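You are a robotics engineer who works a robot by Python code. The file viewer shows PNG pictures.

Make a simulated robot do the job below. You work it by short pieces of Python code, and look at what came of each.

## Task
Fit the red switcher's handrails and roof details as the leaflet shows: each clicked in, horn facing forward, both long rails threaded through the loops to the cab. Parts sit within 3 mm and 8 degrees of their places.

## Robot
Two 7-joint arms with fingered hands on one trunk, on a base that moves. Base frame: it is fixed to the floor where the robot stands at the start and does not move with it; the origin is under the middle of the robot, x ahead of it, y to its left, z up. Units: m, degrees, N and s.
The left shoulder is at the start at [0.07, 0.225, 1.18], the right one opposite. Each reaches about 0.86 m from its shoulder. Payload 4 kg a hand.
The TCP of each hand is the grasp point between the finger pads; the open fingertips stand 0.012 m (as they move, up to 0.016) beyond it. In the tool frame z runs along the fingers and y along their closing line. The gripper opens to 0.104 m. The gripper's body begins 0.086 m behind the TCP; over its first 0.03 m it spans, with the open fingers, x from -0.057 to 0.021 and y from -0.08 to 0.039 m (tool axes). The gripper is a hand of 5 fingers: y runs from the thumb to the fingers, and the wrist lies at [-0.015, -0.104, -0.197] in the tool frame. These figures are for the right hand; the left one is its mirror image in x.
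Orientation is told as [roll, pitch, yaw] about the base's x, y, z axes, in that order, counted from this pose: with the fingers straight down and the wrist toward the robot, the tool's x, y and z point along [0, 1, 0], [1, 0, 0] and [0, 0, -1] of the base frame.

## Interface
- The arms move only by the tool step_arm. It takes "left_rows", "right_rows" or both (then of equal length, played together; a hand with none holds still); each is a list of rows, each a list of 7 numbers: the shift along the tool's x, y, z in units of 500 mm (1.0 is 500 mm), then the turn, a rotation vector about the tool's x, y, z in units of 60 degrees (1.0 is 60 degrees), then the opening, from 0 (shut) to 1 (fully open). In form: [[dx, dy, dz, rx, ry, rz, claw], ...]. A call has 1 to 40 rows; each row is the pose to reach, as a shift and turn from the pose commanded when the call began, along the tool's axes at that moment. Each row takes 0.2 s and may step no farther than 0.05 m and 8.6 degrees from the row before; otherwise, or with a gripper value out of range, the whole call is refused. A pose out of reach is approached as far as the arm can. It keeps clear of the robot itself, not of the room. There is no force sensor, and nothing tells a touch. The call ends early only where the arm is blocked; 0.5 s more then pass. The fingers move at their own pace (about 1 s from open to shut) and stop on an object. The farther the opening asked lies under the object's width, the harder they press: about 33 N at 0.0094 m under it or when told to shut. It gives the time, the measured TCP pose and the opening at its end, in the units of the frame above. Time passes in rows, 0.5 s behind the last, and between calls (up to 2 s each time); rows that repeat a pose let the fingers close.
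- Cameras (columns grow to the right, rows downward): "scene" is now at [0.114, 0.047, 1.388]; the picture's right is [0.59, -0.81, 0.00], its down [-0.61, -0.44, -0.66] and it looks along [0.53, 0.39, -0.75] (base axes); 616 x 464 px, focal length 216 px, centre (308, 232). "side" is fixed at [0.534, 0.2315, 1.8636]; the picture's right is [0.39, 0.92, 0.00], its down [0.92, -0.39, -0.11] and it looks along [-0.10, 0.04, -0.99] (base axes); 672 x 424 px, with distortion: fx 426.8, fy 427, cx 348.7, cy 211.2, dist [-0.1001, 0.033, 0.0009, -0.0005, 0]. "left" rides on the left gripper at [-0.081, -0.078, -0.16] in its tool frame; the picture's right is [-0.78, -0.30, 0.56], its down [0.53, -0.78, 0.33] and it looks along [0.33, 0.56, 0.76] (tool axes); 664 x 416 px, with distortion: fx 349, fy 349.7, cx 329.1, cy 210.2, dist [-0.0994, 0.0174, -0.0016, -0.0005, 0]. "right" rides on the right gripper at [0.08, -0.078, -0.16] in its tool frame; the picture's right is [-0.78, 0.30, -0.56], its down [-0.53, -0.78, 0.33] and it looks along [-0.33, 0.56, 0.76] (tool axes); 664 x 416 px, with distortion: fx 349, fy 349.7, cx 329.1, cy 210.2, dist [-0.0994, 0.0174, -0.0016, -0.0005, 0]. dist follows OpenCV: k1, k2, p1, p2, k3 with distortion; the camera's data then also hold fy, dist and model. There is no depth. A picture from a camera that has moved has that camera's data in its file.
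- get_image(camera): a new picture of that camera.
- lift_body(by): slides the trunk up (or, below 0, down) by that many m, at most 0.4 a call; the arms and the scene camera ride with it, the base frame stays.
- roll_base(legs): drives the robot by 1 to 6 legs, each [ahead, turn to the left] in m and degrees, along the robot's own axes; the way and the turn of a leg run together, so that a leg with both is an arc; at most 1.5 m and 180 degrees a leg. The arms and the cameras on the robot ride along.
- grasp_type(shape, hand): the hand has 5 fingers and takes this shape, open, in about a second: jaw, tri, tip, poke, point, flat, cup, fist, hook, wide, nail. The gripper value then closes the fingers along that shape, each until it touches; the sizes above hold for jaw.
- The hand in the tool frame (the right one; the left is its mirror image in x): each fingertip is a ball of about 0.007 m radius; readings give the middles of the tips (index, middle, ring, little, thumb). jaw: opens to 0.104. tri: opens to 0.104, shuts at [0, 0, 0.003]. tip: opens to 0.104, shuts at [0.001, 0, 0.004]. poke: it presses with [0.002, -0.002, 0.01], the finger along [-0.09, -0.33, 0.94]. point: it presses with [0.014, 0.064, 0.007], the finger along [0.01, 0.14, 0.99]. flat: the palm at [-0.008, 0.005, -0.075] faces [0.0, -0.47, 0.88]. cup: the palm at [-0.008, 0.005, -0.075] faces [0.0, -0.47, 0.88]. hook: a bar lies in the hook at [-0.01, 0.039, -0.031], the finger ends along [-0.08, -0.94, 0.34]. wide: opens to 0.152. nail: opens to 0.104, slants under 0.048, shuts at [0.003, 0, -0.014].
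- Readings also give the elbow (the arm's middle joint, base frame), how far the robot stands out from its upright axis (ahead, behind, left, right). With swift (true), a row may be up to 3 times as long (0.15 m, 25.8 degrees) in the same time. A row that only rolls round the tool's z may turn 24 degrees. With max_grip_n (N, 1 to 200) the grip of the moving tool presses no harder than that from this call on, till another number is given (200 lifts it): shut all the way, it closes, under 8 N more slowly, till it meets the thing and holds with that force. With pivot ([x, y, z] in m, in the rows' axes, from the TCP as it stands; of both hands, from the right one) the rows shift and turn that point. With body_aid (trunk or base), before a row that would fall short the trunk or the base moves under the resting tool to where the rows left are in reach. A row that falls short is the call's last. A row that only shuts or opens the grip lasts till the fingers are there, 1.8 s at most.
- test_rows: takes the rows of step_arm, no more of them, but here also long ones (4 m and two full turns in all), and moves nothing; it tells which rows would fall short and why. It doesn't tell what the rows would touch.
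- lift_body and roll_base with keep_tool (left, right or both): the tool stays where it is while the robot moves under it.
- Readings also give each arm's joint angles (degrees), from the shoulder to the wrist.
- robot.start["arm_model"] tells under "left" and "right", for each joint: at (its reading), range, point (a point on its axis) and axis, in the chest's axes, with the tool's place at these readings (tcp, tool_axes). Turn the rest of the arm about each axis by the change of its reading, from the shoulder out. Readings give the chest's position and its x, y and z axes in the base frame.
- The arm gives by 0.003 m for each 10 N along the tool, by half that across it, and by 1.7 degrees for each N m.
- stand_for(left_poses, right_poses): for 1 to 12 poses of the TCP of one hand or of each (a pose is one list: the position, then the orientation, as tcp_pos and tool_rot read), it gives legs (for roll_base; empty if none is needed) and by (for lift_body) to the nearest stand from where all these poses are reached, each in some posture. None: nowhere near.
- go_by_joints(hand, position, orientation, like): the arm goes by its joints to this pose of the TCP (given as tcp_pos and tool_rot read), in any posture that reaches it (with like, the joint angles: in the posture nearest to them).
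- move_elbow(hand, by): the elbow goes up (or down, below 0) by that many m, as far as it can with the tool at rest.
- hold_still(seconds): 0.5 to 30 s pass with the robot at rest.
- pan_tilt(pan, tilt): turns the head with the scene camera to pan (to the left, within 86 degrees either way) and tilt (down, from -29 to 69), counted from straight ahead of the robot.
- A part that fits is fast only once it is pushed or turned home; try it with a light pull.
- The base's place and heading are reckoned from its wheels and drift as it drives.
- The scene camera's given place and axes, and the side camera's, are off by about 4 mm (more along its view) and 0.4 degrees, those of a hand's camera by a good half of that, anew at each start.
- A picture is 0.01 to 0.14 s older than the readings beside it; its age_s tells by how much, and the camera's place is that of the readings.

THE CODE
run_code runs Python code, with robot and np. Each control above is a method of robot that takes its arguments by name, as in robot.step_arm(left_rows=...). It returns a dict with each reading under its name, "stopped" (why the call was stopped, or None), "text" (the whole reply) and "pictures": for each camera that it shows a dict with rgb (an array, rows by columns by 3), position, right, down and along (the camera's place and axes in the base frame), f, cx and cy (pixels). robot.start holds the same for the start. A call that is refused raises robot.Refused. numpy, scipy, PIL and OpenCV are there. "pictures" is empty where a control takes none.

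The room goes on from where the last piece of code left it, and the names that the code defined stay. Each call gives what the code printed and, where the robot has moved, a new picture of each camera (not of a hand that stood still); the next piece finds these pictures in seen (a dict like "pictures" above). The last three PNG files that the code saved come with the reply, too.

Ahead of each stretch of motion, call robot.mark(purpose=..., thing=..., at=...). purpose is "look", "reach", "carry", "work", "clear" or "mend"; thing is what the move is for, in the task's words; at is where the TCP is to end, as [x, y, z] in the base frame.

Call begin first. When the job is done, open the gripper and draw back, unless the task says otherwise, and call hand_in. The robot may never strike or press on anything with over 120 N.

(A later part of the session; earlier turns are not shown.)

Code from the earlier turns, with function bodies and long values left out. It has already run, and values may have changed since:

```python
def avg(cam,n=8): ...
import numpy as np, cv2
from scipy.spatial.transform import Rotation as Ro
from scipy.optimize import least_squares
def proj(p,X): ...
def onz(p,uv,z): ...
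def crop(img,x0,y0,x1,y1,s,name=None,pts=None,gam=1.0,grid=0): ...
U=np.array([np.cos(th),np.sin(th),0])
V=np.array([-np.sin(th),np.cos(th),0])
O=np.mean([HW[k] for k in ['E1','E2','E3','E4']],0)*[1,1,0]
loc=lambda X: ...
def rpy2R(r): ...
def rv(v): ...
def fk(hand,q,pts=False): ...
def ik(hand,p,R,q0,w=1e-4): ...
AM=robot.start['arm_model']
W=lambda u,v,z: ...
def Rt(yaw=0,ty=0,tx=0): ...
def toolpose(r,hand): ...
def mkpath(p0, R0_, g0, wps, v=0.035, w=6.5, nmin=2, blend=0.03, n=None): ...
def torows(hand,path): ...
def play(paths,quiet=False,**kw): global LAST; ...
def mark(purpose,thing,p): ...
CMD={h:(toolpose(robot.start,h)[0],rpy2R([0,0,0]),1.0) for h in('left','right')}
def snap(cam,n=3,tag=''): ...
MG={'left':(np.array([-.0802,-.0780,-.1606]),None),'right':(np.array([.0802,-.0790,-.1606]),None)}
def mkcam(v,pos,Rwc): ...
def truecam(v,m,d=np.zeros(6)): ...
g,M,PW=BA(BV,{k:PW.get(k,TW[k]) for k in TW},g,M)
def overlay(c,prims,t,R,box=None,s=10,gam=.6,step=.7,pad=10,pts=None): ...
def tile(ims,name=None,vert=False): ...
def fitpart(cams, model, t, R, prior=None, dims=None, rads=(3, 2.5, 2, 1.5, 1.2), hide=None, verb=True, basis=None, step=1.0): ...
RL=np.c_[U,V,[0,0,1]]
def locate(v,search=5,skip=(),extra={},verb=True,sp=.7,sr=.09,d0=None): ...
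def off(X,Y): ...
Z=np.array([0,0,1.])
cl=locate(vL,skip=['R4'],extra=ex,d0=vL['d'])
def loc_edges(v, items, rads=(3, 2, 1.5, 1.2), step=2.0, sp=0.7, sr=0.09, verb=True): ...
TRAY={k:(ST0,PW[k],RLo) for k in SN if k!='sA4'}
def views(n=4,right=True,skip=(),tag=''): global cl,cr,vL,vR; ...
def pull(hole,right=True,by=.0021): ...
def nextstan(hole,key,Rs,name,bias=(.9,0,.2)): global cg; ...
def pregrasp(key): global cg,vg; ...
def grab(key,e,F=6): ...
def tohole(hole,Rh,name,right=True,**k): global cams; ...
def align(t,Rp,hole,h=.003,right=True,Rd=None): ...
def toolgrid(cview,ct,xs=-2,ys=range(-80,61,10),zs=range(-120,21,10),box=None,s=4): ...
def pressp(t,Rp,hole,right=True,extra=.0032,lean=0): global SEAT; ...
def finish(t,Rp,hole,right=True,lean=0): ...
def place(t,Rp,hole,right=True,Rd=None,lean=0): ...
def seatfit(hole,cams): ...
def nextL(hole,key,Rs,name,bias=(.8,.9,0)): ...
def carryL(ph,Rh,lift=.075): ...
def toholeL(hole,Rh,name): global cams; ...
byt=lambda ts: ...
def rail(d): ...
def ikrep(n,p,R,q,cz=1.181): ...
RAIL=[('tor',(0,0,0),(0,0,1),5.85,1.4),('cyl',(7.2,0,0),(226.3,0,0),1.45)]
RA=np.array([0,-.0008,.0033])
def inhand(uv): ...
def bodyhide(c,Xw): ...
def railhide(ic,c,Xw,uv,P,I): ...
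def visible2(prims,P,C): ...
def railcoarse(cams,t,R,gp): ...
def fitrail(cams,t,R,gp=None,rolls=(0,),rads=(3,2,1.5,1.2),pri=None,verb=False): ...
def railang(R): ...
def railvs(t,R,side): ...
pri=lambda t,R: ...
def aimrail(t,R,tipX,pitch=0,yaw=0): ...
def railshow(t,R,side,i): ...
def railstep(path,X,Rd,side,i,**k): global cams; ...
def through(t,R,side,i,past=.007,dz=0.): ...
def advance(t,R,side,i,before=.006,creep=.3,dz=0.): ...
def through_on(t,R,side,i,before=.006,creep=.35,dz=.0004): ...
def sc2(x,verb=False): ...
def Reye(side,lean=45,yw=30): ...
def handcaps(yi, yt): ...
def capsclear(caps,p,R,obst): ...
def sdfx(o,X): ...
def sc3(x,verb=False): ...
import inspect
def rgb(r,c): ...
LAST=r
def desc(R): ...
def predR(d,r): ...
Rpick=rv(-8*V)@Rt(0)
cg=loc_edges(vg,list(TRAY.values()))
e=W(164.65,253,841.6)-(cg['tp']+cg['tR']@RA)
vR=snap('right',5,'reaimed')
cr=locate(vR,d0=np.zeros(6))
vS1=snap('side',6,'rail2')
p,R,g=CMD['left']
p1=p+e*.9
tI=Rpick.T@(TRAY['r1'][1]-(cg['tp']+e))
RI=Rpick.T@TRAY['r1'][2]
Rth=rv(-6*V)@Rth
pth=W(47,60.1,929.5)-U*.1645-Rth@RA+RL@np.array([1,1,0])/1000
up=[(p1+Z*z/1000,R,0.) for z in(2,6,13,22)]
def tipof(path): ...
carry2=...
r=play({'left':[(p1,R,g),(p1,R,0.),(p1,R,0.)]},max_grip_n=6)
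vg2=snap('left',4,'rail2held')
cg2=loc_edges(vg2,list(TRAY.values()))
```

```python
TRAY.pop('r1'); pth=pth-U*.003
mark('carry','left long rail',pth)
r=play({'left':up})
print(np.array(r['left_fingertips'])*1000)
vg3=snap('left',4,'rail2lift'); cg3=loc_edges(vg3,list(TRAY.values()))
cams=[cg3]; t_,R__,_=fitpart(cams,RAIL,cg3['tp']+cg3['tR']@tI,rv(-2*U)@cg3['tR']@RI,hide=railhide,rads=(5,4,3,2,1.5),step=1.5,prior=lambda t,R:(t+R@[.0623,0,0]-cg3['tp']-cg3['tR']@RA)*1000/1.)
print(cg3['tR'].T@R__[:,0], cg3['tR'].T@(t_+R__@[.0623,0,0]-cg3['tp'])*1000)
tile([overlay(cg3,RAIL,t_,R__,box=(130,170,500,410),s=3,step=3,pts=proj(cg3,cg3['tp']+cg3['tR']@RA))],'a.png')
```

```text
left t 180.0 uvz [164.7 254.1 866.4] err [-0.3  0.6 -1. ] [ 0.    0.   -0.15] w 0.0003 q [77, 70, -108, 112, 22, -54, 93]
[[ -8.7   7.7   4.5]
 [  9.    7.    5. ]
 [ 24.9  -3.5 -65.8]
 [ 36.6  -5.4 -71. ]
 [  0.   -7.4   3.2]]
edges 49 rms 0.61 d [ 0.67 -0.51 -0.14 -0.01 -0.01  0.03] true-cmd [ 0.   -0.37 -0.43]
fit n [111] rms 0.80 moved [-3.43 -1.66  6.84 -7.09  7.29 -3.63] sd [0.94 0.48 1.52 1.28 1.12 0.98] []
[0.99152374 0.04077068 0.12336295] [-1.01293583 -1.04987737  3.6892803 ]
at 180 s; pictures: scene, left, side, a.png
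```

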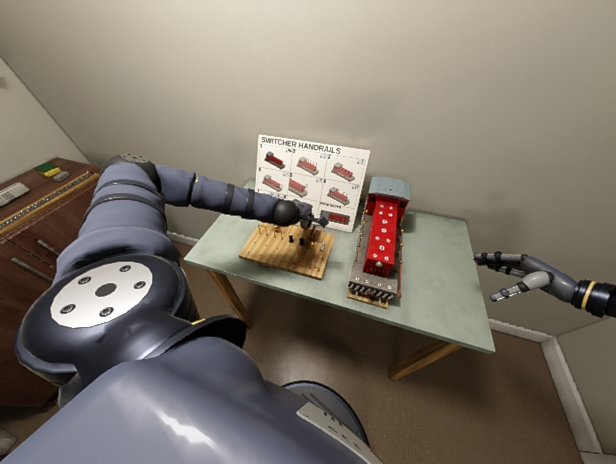

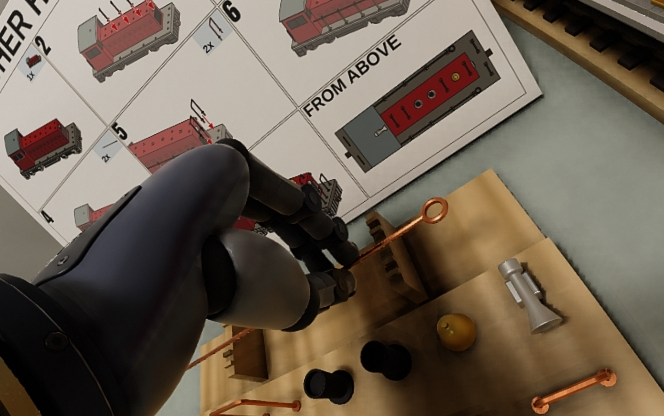

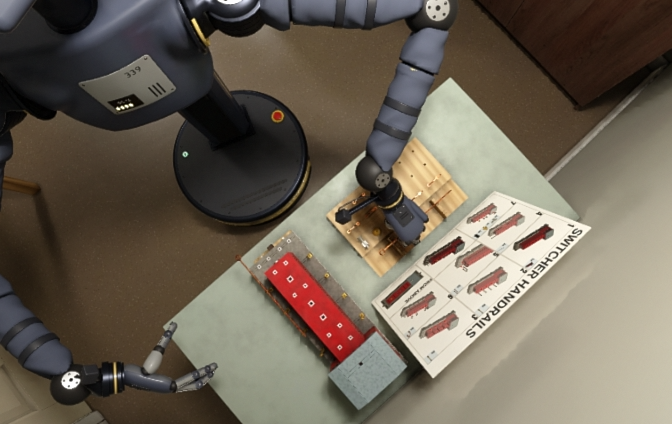

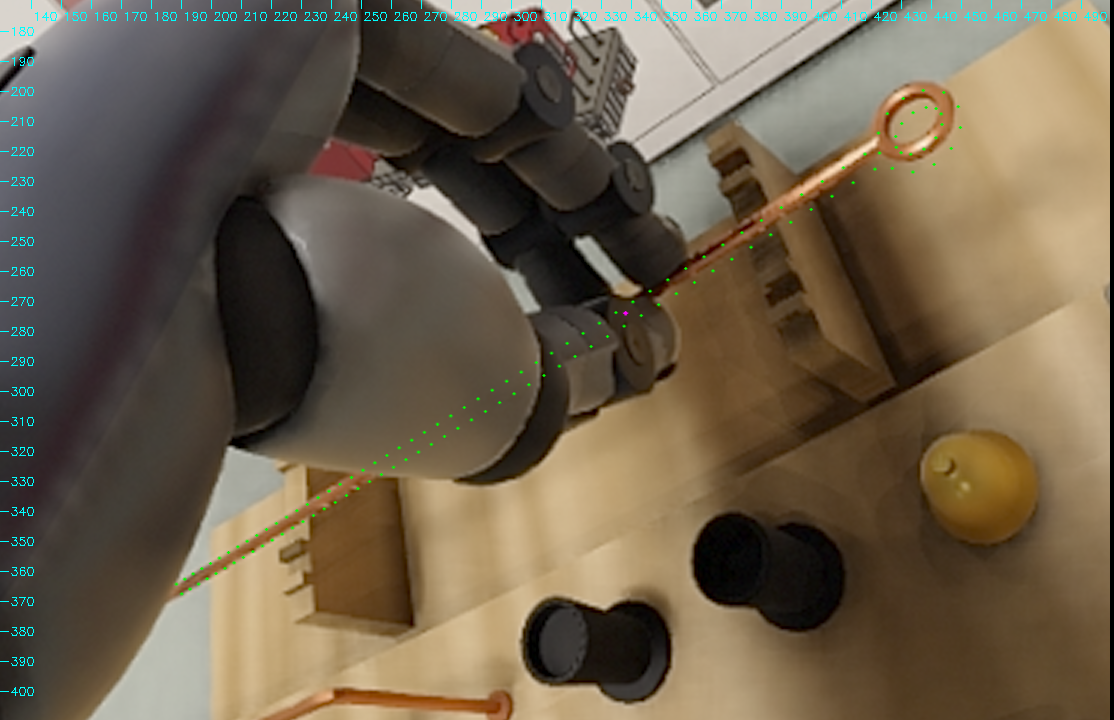

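```python
carry2=mkpath(*CMD['left'],[(W(150,245,912),rv([0,0,-8])@R,0.),(W(-10,135,915),rv([0,0,10])@Rth,0.),(W(-112,78,924),rv([0,0,3])@Rth,0.),(pth,Rth,0.)],v=.04,blend=[.04,.06,.02])[1:]
tx=robot.test_rows(left_rows=torows('left',carry2))['text']; print(tx[:300])
if tx.startswith('every'):
    r=play({'left':carry2})
    cams=views(4,True,tag='railL0')
    tile([crop(cl['f32'],0,0,664,416,1.5,gam=.7)],'a.png'); crop(cr['f32'],0,150,250,416,3,'b.png',gam=.7)
```

```text
every row is in reach
left fingertips at the last pose, as now bent (base frame): [[0.315, 0.087, 0.931], [0.332, 0.093, 0.933], [0.33, 0.13, 0.995], [0.339, 0.138, 1.0], [0.32, 0.103, 0.928]]
left t 185.3 uvz [-119.8   62.   933. ] err [0.  0.4 0.2] [ 0.07 -0.03  0.18] w 0.0003 q [63, 74, -100, 142, 40, -17, 12]
left marks ['E1', 'E2'] rms 0.03 d [ 0.07 -0.11  0.17  0.01 -0.   -0.01] true-cmd [-0.77  0.04  0.42] [0.1  0.03 0.08]
at 186 s; pictures: scene, left, side, a.png, b.png
```

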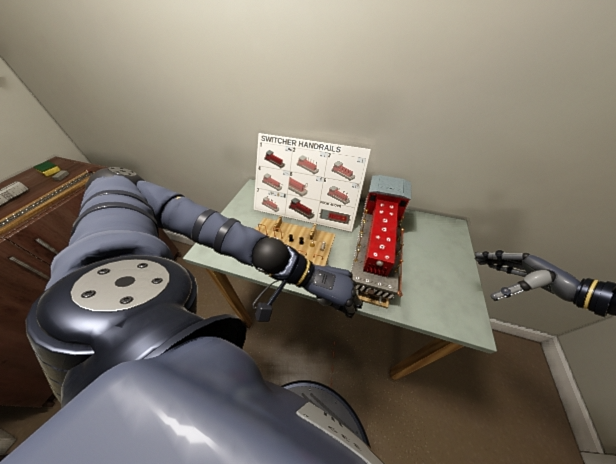

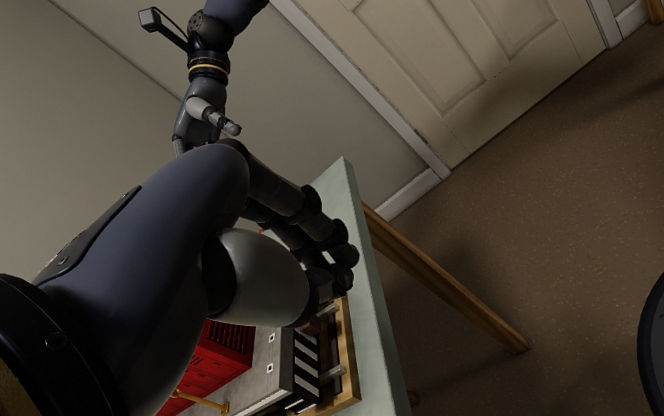

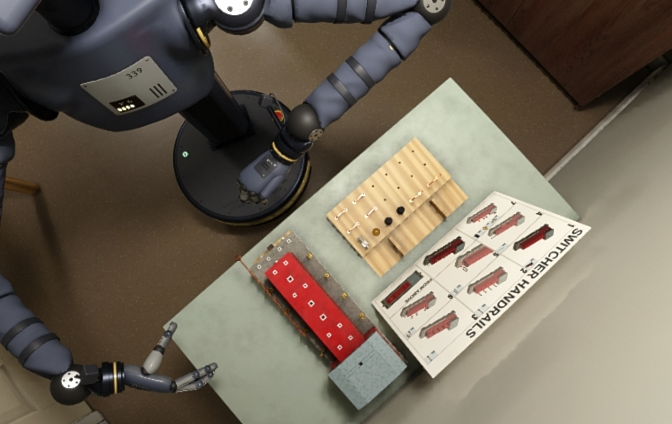

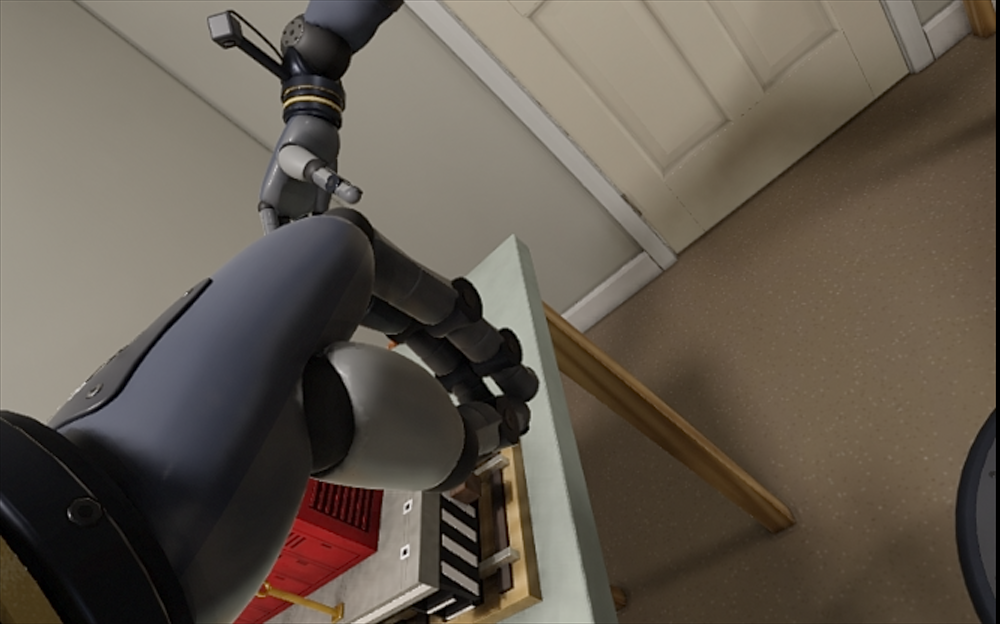

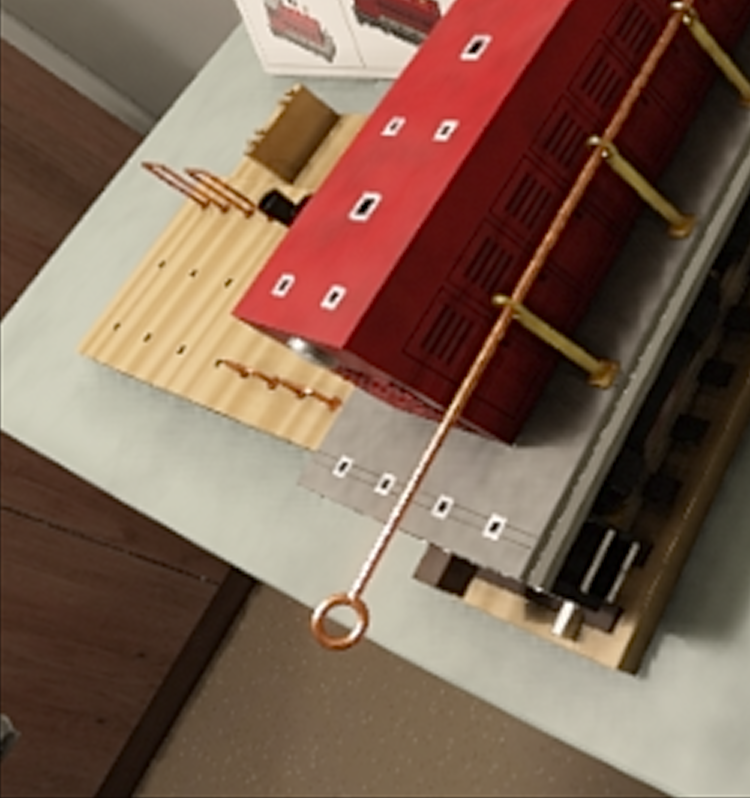

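```python
print(np.array(LAST['left_fingertips'])*1000)
vS2=snap('side',8,'dropped'); vC2=snap('scene',6,'dropped')
crop(vS2['f32'],160,60,400,270,5,'a.png',gam=.6,grid=20)
crop(vC2['f32'],180,220,460,464,4,'b.png',gam=.6,grid=20)
d=np.abs(vS2['f32']-vS1['f32']).max(2); crop(np.dstack([np.clip(d*4,0,255)]*3),0,0,672,424,2,'c.png')
```

```text
[[ -9.2   4.5   3.4]
 [  9.1   5.4   2.5]
 [ 24.9  -3.5 -65.8]
 [ 36.6  -5.4 -71. ]
 [ -0.7  -3.2   2.4]]
at 186 s; pictures: a.png, b.png, c.png
```

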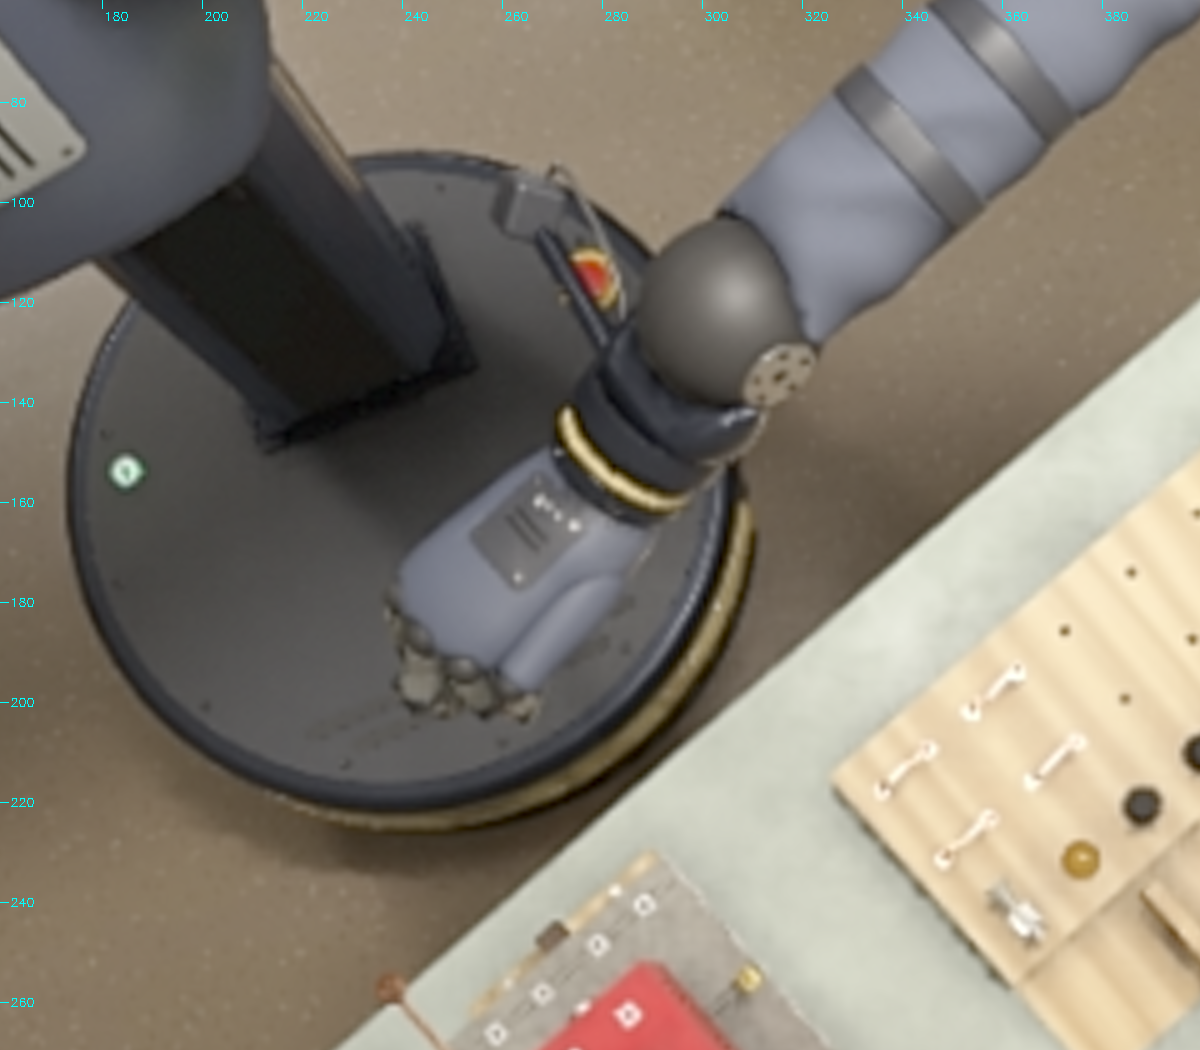

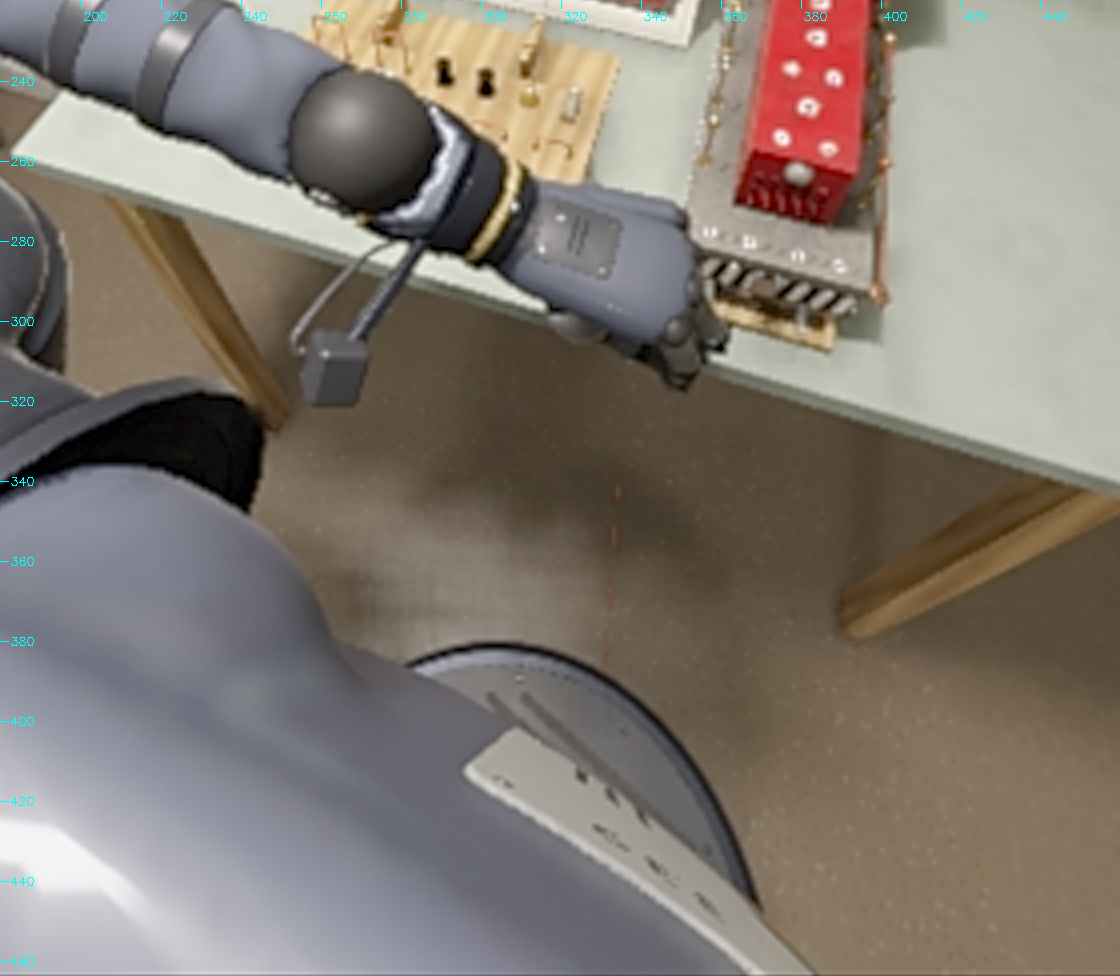

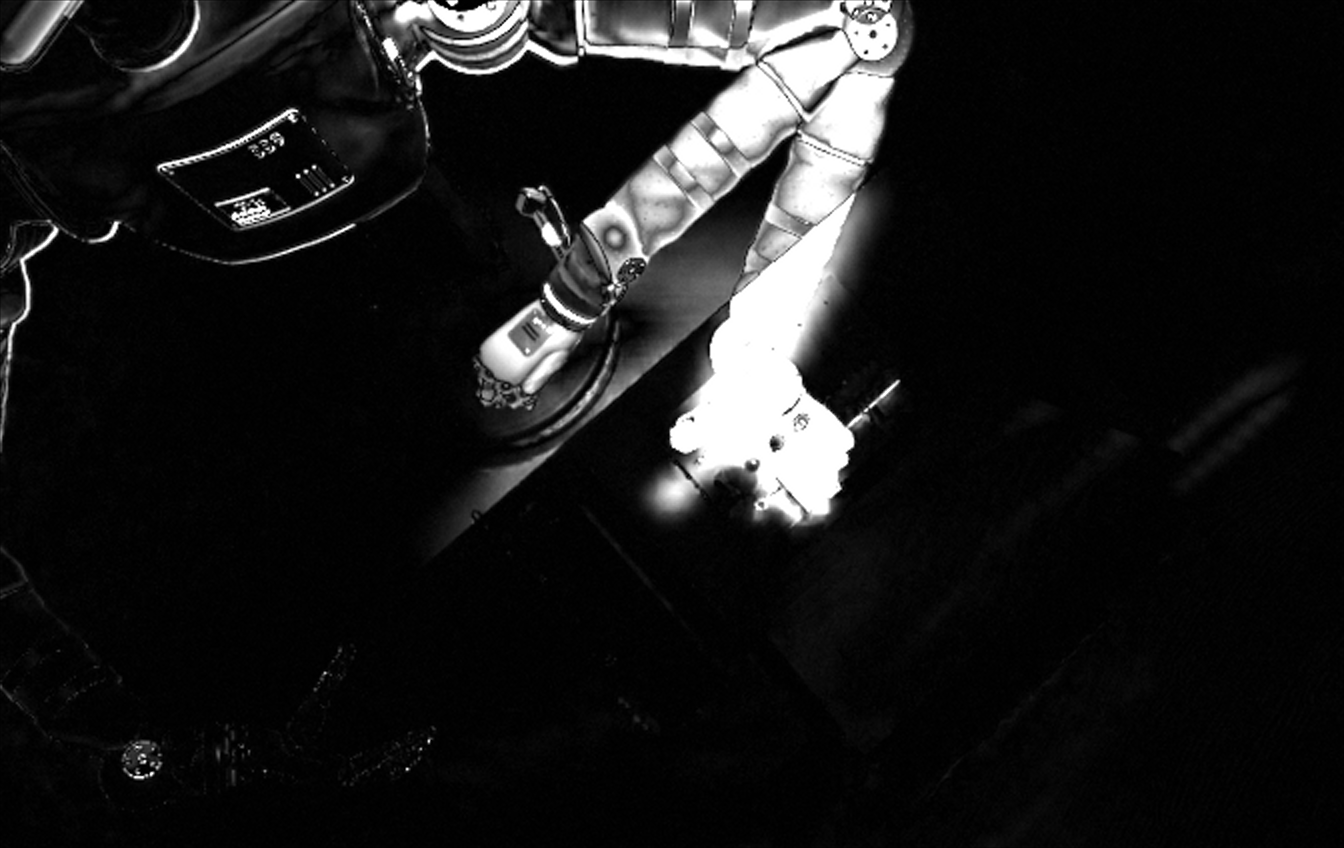

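```python
cC=truecam(vC2,M['scene']); cS=truecam(vS2,M['side'])
crop(vC2['f32'],305,330,360,395,16,'a.png',gam=.5,grid=10)
print('rail',onz(cC,[(334,341),(330.5,387)],.0015).round(3))
print('legs',onz(cC,[(248,325),(393,377)],0).round(3))
print('table corners (side)',onz(cS,[(163,327),(450,78)],.8).round(3), 'scene',onz(cC,[(183,257),(495,352),(470,219)],.8).round(3))
print(robot.start['text'] if 'text' in robot.start else robot.start.keys())
print(AM['left']['range'],AM['left']['point'][0])
```

```text
rail [[0.5   0.148 0.002]
 [0.294 0.043 0.002]]
legs [[ 0.257  0.643  0.   ]
 [ 0.536 -0.212  0.   ]]
table corners (side) [[ 0.515 -0.258  0.8  ]
 [ 0.204  0.665  0.8  ]] scene [[ 0.203  0.668  0.8  ]
 [ 0.507 -0.257  0.8  ]
 [ 1.    -0.112  0.8  ]]
time_s: 0.0
left_tcp_pos: [0.3411, 0.4864, 1.135]
left_tool_rot: [0.0, 0.0, 0.0]
left_gripper_width: 0.1035
left_shape: jaw
left_fingertips: [[-0.0059, 0.0579, 0.003], [0.0111, 0.0589, 0.0041], [0.0284, 0.06, 0.0], [0.0427, 0.0563, -0.0187], [-0.0006, -0.0589, 0.0022]]
left_joint angles: [64.3, 120.9, -45.6, 119.7, 108.4, -65.2, 6.7]
left_elbow: [-0.063, 0.5166, 1.2601]
right_tcp_pos: [0.3736, 0.0124, 1.1548]
right_tool_rot: [0.0, 0.1, 0.0]
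right_gripper_width: 0.1036
right_shape: jaw
right_fingertips: [[0.0061, 0.0582, 0.0029], [-0.0106, 0.0586, 0.0035], [-0.0283, 0.0592, 0.0008], [-0.0428, 0.0569, -0.0195], [0.0003, -0.0591, 0.0023]]
right_joint angles: [117.4, 16.7, -77.8, 122.3, -92.9, 102.9, -75.7]
right_elbow: [0.3512, -0.2991, 1.3298]
trunk travel left (down, up): [-0.675, 0.265]
robot x, y, heading: [0.0006, 0.0028, -0.0]
stands out: [0.449, 0.27, 0.585, 0.368]
chest position: [-0.0003, 0.0006, 1.181]
chest axes: [[1.0, 0.0, -0.0001], [0.0, 1.0, -0.0002], [0.0001, 0.0002, 1.0]]
head pan, tilt: [36.2, 48.6]
[[-66.0, 170.0], [-23.0, 147.0], [-147.0, 147.0], [2.0, 144.0], [-164.0, 164.0], [-115.0, 115.0], [-172.0, 172.0]] [0.0699, 0.1548, 0.0001]
at 186 s; pictures: a.png
```

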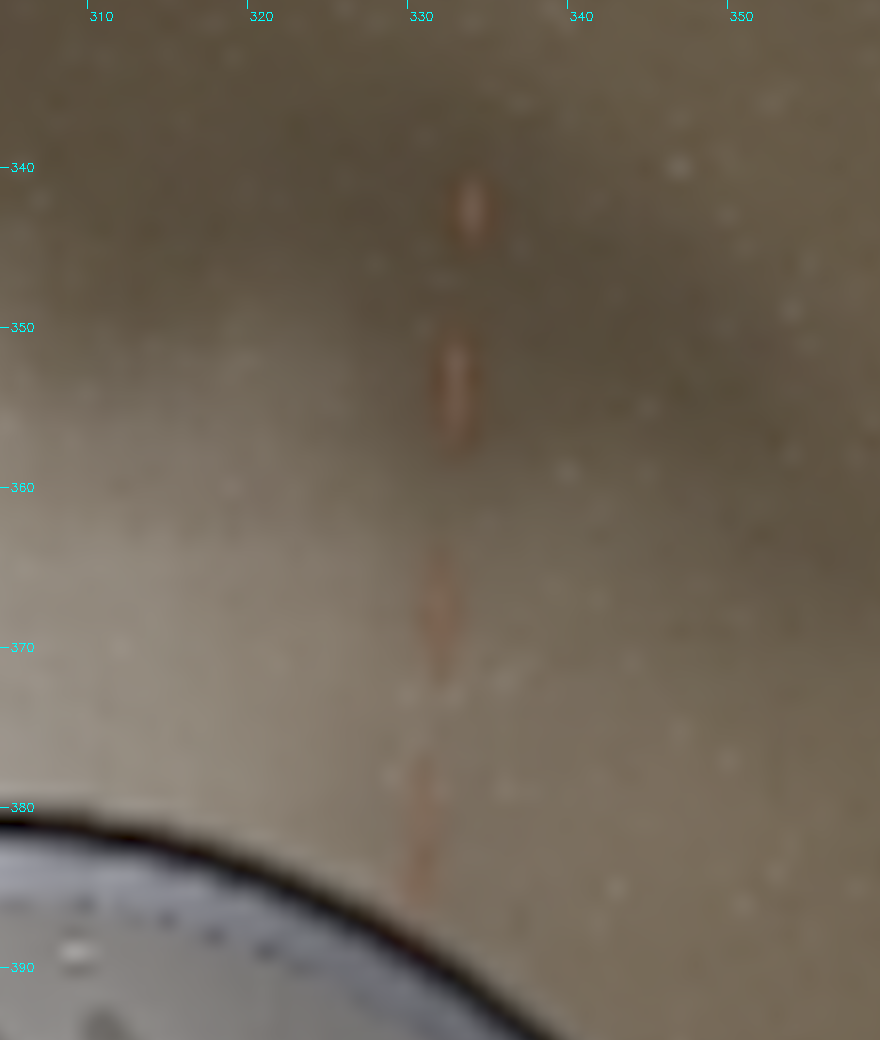

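```python
pts=fk('left',LAST['left_joint angles'],True)[2]; print(pts.round(3), np.linalg.norm(pts[3]-pts[1]),np.linalg.norm(pts[5]-pts[3]))
Rf=rpy2R([0,0,27-90]); Pf=np.array([.389,.092,-.004])
print(robot.stand_for(left_poses=[list(Pf)+[0,0,-63.]])['text'])
print(robot.stand_for(left_poses=[list(Pf+[.24,0,0])+[0,0,-63.]])['text'])
print(robot.stand_for(left_poses=[list(Pf+[.20,0,0])+[0,0,-63.]])['text'])
for back in(.18,.2,.24):
    for cz in(.52,.56): ikrep('back%.2f cz%.2f'%(back,cz),Pf+[back,0,0],Rf,[60,50,-60,60,60,-50,0],cz)
print('floor seen by side cam corners',onz(cS,[(0,0),(300,0),(0,200),(671,0),(0,423)],0).round(2))
print('O.U',O@U,'O.V',O@V)
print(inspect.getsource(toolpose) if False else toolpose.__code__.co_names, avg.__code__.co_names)
```

```text
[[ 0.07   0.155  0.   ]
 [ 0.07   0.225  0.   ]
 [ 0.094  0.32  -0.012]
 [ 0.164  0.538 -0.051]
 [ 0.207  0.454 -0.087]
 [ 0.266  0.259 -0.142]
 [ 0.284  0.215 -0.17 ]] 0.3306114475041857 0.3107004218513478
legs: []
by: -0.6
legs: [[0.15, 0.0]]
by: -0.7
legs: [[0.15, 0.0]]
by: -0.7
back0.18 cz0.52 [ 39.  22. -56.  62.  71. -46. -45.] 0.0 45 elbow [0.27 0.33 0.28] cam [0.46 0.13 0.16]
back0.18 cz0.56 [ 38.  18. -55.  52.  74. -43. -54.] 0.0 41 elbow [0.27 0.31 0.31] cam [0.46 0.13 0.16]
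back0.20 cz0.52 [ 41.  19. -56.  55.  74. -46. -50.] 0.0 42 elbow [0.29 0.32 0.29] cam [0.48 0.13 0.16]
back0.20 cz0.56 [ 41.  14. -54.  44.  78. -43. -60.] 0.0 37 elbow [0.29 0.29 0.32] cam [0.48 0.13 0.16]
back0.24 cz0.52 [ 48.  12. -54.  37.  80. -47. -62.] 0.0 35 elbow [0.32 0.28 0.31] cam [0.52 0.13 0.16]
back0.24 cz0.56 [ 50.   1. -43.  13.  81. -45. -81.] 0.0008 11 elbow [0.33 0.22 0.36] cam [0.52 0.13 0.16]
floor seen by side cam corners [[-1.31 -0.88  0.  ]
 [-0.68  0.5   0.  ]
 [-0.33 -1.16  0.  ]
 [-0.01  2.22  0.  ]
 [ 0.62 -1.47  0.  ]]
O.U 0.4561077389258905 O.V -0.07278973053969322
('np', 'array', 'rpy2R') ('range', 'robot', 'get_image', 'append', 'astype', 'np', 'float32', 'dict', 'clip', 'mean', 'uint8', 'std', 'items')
at 186 s; pictures: scene, side
```

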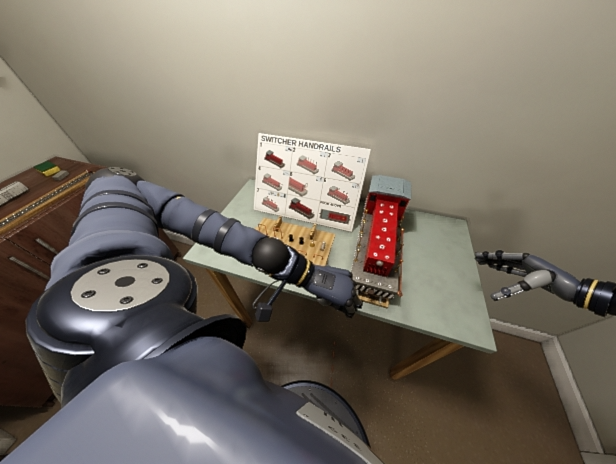

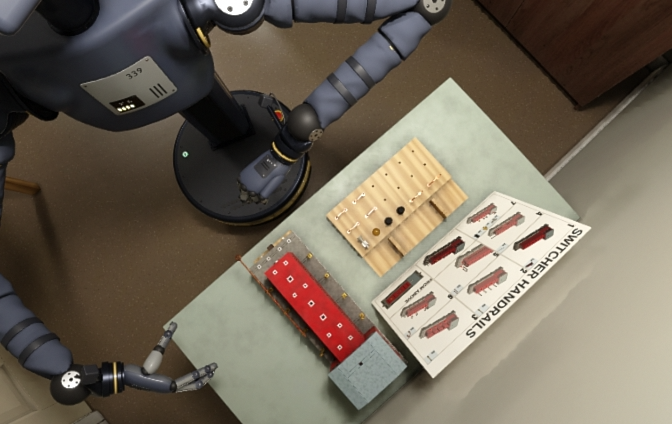

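```python
for back in(.06,.1,.13,.16,.18):
    print(back,robot.stand_for(left_poses=[list(Pf+[back,0,.01])+[0,0,-63.]])['text'].replace('\n',' '))
def tst(hand,wps,**k):
    path=mkpath(*CMD[hand],wps,**k); 
    if len(path)>40: path=mkpath(*CMD[hand],wps,n=40)
    return robot.test_rows(**{hand+'_rows':torows(hand,path)})['text'].split('\n')[0][:330]
for u,v,dz,yaw in[(-190,60,-.45,-82),(-190,20,-.42,-82),(-170,60,-.42,-60),(-170,20,-.38,-60),(-160,40,-.38,-45),(-190,0,-.36,-82)]:
    P=W(u,v,(1.2246+dz)*1000); print(u,v,dz,yaw,P.round(2),tst('left',[(W(-130,60,(1.2246+dz)*1000),Rt(-82),0.),(P,Rt(yaw),0.)]))
print('column foot',onz(cS,[(213,146),(253,133),(243,106)],.28).round(3))
```

```text
0.06 legs: [] by: -0.7
0.1 legs: [] by: -0.7
0.13 legs: [[0.075, 0.0]] by: -0.7
0.16 legs: [[0.075, 0.0]] by: -0.7
0.18 legs: [[0.075, 0.0]] by: -0.7
-190 60 -0.45 -82 [0.26 0.07 0.77] every row is in reach
-190 20 -0.42 -82 [0.27 0.04 0.8 ] every row is in reach
-170 60 -0.42 -60 [0.28 0.08 0.8 ] every row is in reach
-170 20 -0.38 -60 [0.29 0.04 0.84] every row is in reach
-160 40 -0.38 -45 [0.29 0.06 0.84] every row is in reach
-190 0 -0.36 -82 [0.28 0.02 0.86] every row is in reach
column foot [[-0.06  -0.078  0.28 ]
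 [-0.046  0.083  0.28 ]
 [-0.164  0.085  0.28 ]]
at 186 s; pictures: scene, side
```

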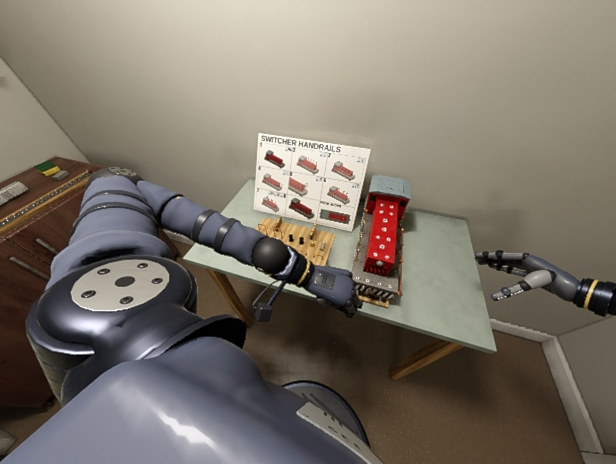

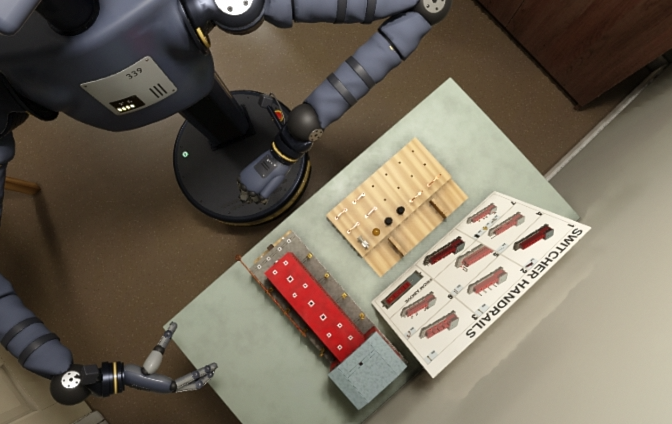

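```python
RP0=CMD['right']
def predR2(tg,dz=0):
    pn,Rn,g=tg; return mkcam(vR,pn+Z*dz+Rn@(MG['right'][0]+M['right'][:3]*1e-3),rv(M['right'][3:])@MG['right'][1]@Rn.T)
for d,r in [((-230,-40,0),(0,0,0)),((-230,-40,-60),(0,0,0)),((-230,-30,-60),(-10,0,0)),((-230,-30,-80),(-15,0,-5))]:
    c,tg=predR(d,r); c=predR2(tg,-.62)
    print(d,r,tg[0].round(2),proj(c,[[.294,.043,0],Pf,[.5,.148,0]]).round(0).tolist(),tst('right',[tg]))
    q,e,mg=ik('right',tg[0]-[0,0,1.2246],tg[1],LAST['right_joint angles']); print('    ',q.round(0),mg,fk('right',q,True)[2][3].round(2))
PL=W(-170,30,1224.6-360); print(PL,tst('left',[(PL,Rt(-82),0.)]))
```

```text
(-230, -40, 0) (0, 0, 0) [ 0.37 -0.25  0.97] [[250.0, 325.0], [268.0, 270.0], [284.0, 215.0]] every row is in reach
     [ -10.   45.   15.  114.  -78.   78. -170.] 1.964399400506835 [ 0.05 -0.46 -0.23]
(-230, -40, -60) (0, 0, 0) [ 0.37 -0.25  0.91] [[231.0, 313.0], [251.0, 256.0], [270.0, 198.0]] right hand would fall short: row 8, 9, 10 (row 8: joint 7 at its end (1 is at the shoulder); short by 0.025 m and 0.0 degrees; another posture of the arm reaches the last pose; with body_aid the robot looks for a place from which the rows are in reach)
     [  -8.   33.   17.  110.  -90.   86. -172.] 4.176854417892173e-10 [ 0.05 -0.41 -0.27]
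(-230, -30, -60) (-10, 0, 0) [ 0.37 -0.24  0.91] [[194.0, 295.0], [218.0, 237.0], [240.0, 178.0]] every row is in reach
     [ -13.   46.    9.  117.  -90.   71. -172.] 2.3737811716273427e-10 [ 0.04 -0.46 -0.23]
(-230, -30, -80) (-15, 0, -5) [ 0.37 -0.24  0.89] [[157.0, 298.0], [180.0, 234.0], [201.0, 172.0]] every row is in reach
     [ -20.   63.   -1.  120.  -88.   46. -170.] 2.3609457158952125 [ 0.04 -0.52 -0.15]
[0.28467835 0.05144743 0.8646    ] every row is in reach
at 186 s; pictures: scene, side
```

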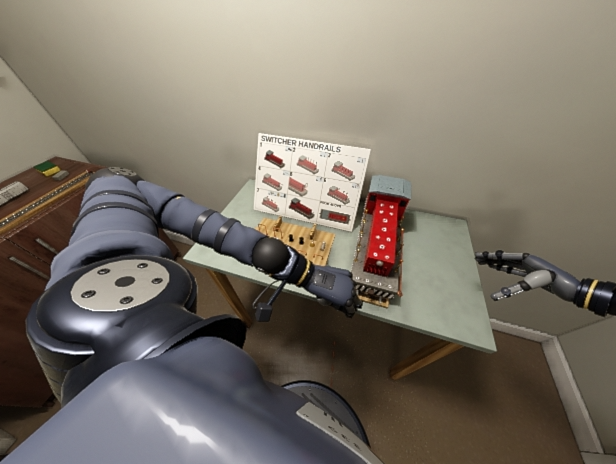

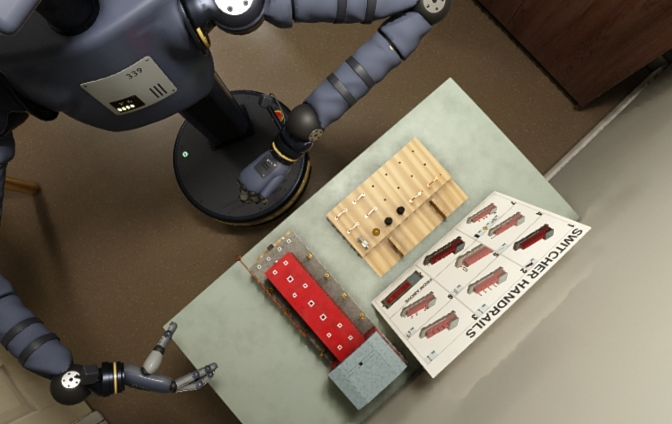

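```python
c,tgR=predR((-230,-30,-45),(-10,0,0))
pl=mkpath(*CMD['left'],[(PL,Rt(-82),0.)],n=11); pr_=mkpath(*CMD['right'],[tgR],n=11)
tx=robot.test_rows(left_rows=torows('left',pl),right_rows=torows('right',pr_))['text']; print(tx[:200])
if tx.startswith('every'):
    mark('mend','fallen long rail',PL)
    r=play({'left':pl,'right':pr_})
    for h in('left','right'):
        pts=fk(h,r[h+'_joint angles'],True)[2]+r['chest position']; print(h,'elbow',r[h+'_elbow'],'u of joints',[round(loc(x)[0]*1000) for x in pts],'cam u',round(loc(CMD[h][0]+CMD[h][1]@MG[h][0])[0]*1000))
        p,R=toolpose(r,h); print('  tips u',[round(loc(p+R@np.array(x))[0]*1000) for x in r[h+'_fingertips']])
    print(r['stands out'])
```

```text
every row is in reach
left fingertips at the last pose, as now bent (base frame): [[0.278, 0.043, 0.862], [0.294, 0.051, 0.862], [0.304, 0.066, 0.931], [0.314, 0.074, 0.936], [0.282, 0.054, 0.863]]
ri
left t 188.2 uvz [-170.8   31.   863.9] err [-0.8  1.  -0.7] [ 0.18  0.13 -0.15] w 0.0003 q [53, 49, -95, 141, 28, -58, 36]
right t 188.2 uvz [-180.9 -271.1  925.4] err [-0.9 -1.1  0.4] [-0.2  -0.05 -0.1 ] w 0.1037 q [-15, 54, 7, 118, -83, 64, -172]
left elbow [0.2535, 0.4622, 1.0815] u of joints [-339, -317, -244, -67, -91, -170, -165] cam u -260
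  tips u [-179, -161, -146, -135, -172]
right elbow [0.0399, -0.4938, 1.0319] u of joints [-439, -462, -501, -575, -476, -267, -238] cam u -241
  tips u [-123, -123, -123, -124, -240]
[0.458, 0.27, 0.527, 0.571]
at 188 s; pictures: scene, right, left, side
```

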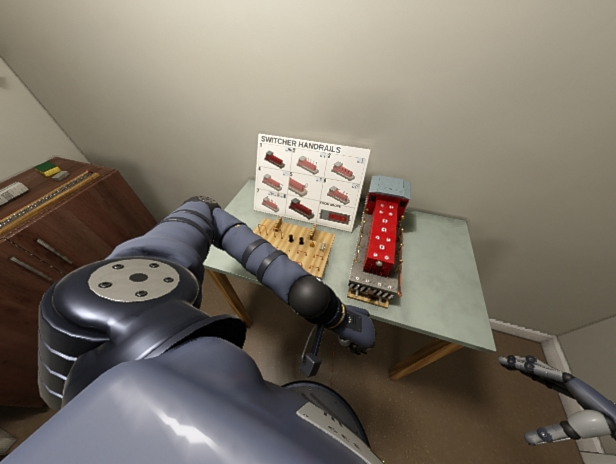

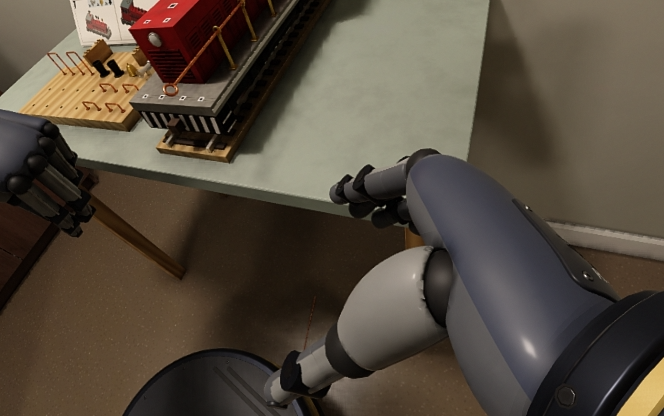

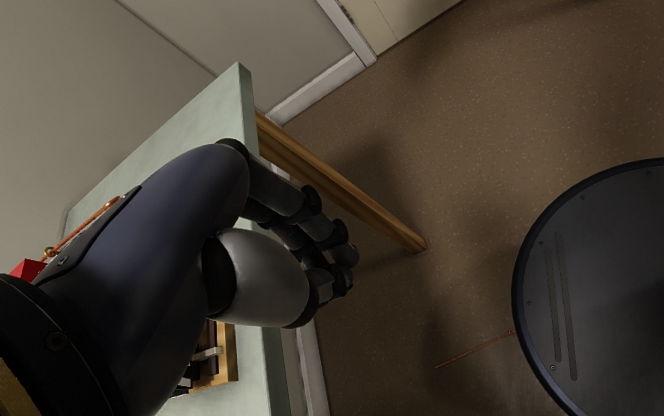

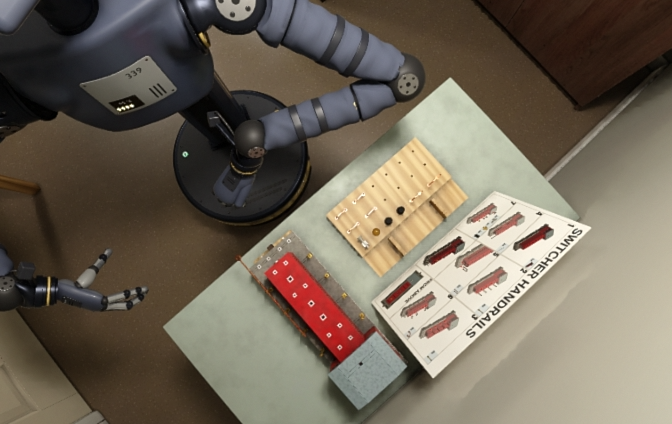

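```python
vF0=snap('left',6,'floor0'); cF0=truecam(vF0,M['left']); crop(vF0['f32'],420,310,530,380,9,'a.png',gam=.5,grid=10)
def swivel(hand,p,R,q,cz,dzs):
    rg=np.array(AM[hand]['range'],float); z0=fk(hand,q,True)[2][3][2]
    for dz in dzs:
        def f(q_):
            pp,RR,pts=fk(hand,q_,True); return np.r_[pp-(p-[0,0,cz]),.2*Ro.from_matrix(RR@R.T).as_rotvec(),(pts[3][2]-z0-dz)*.3]
        s=least_squares(f,np.clip(q,rg[:,0]+.5,rg[:,1]-.5),bounds=(rg[:,0],rg[:,1]),x_scale=30); q=s.x; e=fk(hand,q,True)[2][3]+[0,0,cz]
        print(dz,q.round(0),round(np.linalg.norm(s.fun),4),e.round(3),'u',round(loc(e)[0]*1000))
swivel('left',*CMD['left'][:2],np.array(LAST['left_joint angles']),LAST['chest position'][2],[-.03,-.06,-.08,-.1,-.12])
print(LAST['chest position'])
```

```text
-0.03 [ 42.  49. -83. 141.  30. -61.  29.] 0.0 [0.226 0.461 1.051] u -93
-0.06 [ 31.  47. -72. 141.  32. -65.  21.] 0.0 [0.198 0.455 1.021] u -123
-0.08 [ 24.  45. -64. 141.  32. -68.  16.] 0.0 [0.177 0.447 1.001] u -145
-0.1 [ 17.  42. -57. 141.  32. -72.  10.] 0.0 [0.154 0.435 0.981] u -170
-0.12 [ 10.  39. -50. 141.  32. -75.   5.] 0.0 [0.13  0.419 0.961] u -198
[0.0009, -0.0004, 1.2214]
at 188 s; pictures: a.png
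```

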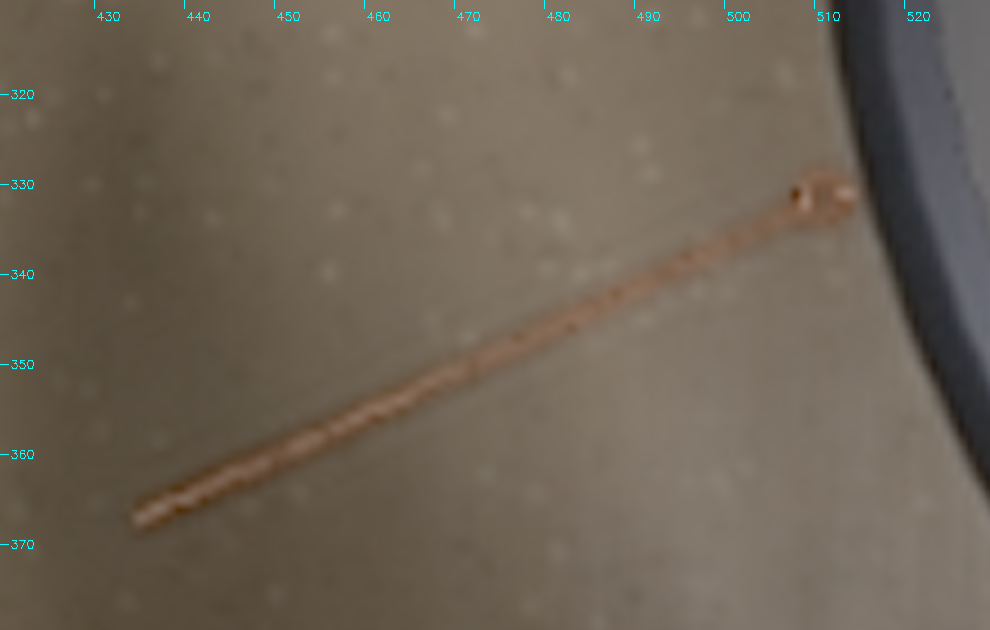

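```python
FE=onz(cF0,[(511,331.4),(434.3,367.4)],.0015); print(FE.round(4),np.linalg.norm(FE[1]-FE[0]))
r=robot.move_elbow(hand='left',by=-.09); LAST=r
def clearrep(r):
    for h in('left','right'):
        pts=fk(h,r[h+'_joint angles'],True)[2]+r['chest position']; p,R=toolpose(r,h)
        print(h,'tcp',np.round(p,3),'err',off(p,CMD[h][0]),'elbow',r[h+'_elbow'],'u of joints',[round(loc(x)[0]*1000) for x in pts],'q',np.round(r[h+'_joint angles']).tolist())
    print('chest',r['chest position'],'stopped',r['stopped'],'t',r['time_s'])
clearrep(r)
```

```text
[[0.2959 0.0431 0.0015]
 [0.4989 0.1465 0.0015]] 0.22788313890504663
left tcp [0.284 0.051 0.865] err [-1.04 -0.33  0.4 ] elbow [0.1587, 0.4386, 0.9879] u of joints [-340, -318, -274, -163, -157, -170, -165] q [19.0, 44.0, -59.0, 141.0, 32.0, -70.0, 12.0]
right tcp [ 0.371 -0.236  0.926] err [-0.56 -0.29  1.2 ] elbow [0.0403, -0.494, 1.0326] u of joints [-440, -462, -502, -576, -476, -267, -238] q [-14.0, 54.0, 7.0, 118.0, -83.0, 64.0, -172.0]
chest [0.0004, -0.0008, 1.2228] stopped None t 189.6
at 190 s; pictures: scene, side
```

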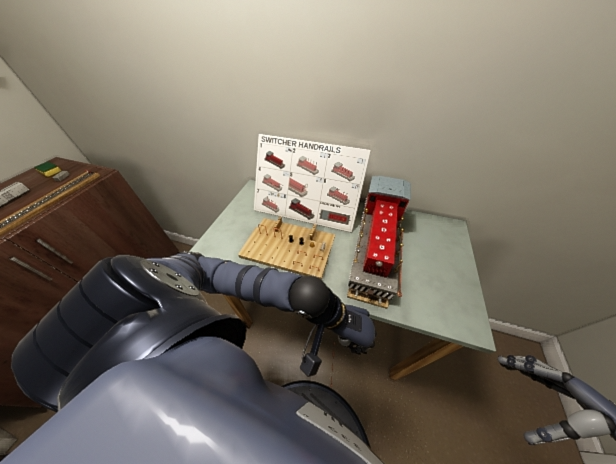

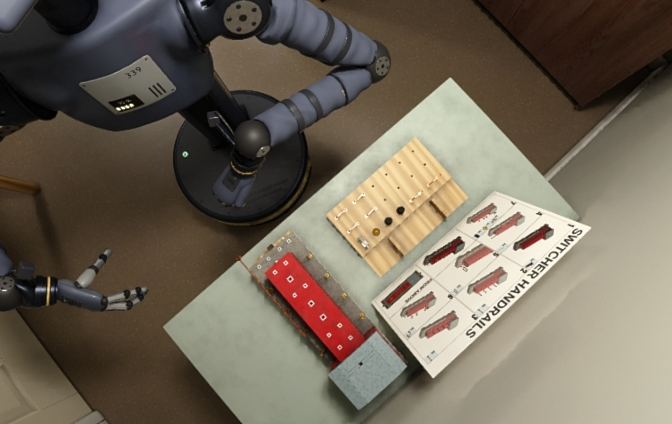

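```python
def lift(by):
    global LAST
    r=robot.lift_body(by=by); LAST=r
    for h in('left','right'):
        p,R,g=CMD[h]; CMD[h]=(p+Z*by,R,g)
    clearrep(r); return r
d_=(FE[1]-FE[0])/np.linalg.norm(FE[1]-FE[0]); PC=FE[0]+d_*.100
mark('mend','fallen long rail',PC)
r=lift(-.4)
r=robot.grasp_type(shape='nail',hand='left'); LAST=r; CMD['left']=CMD['left'][:2]+(1.,)
print(r['left_gripper_width'],np.array(r['left_fingertips'])*1000)
```

```text
left tcp [0.284 0.052 0.465] err [-0.69  0.39  0.8 ] elbow [0.1633, 0.4375, 0.5851] u of joints [-340, -318, -274, -164, -158, -170, -166] q [18.0, 43.0, -58.0, 141.0, 32.0, -71.0, 12.0]
right tcp [ 0.371 -0.237  0.526] err [-1.36 -1.07  1.5 ] elbow [0.0439, -0.494, 0.6307] u of joints [-440, -462, -502, -575, -476, -267, -238] q [-14.0, 54.0, 7.0, 118.0, -83.0, 64.0, -172.0]
chest [-0.0004, 0.0006, 0.822] stopped None t 195.2
0.0977 [[ -1.1  55.6   2.5]
 [  9.2  -4.9 -45.3]
 [ 25.2  -7.1 -59.3]
 [ 37.5  -7.5 -64.3]
 [  0.2 -54.4   3.4]]
at 196 s; pictures: scene, right, left, side
```

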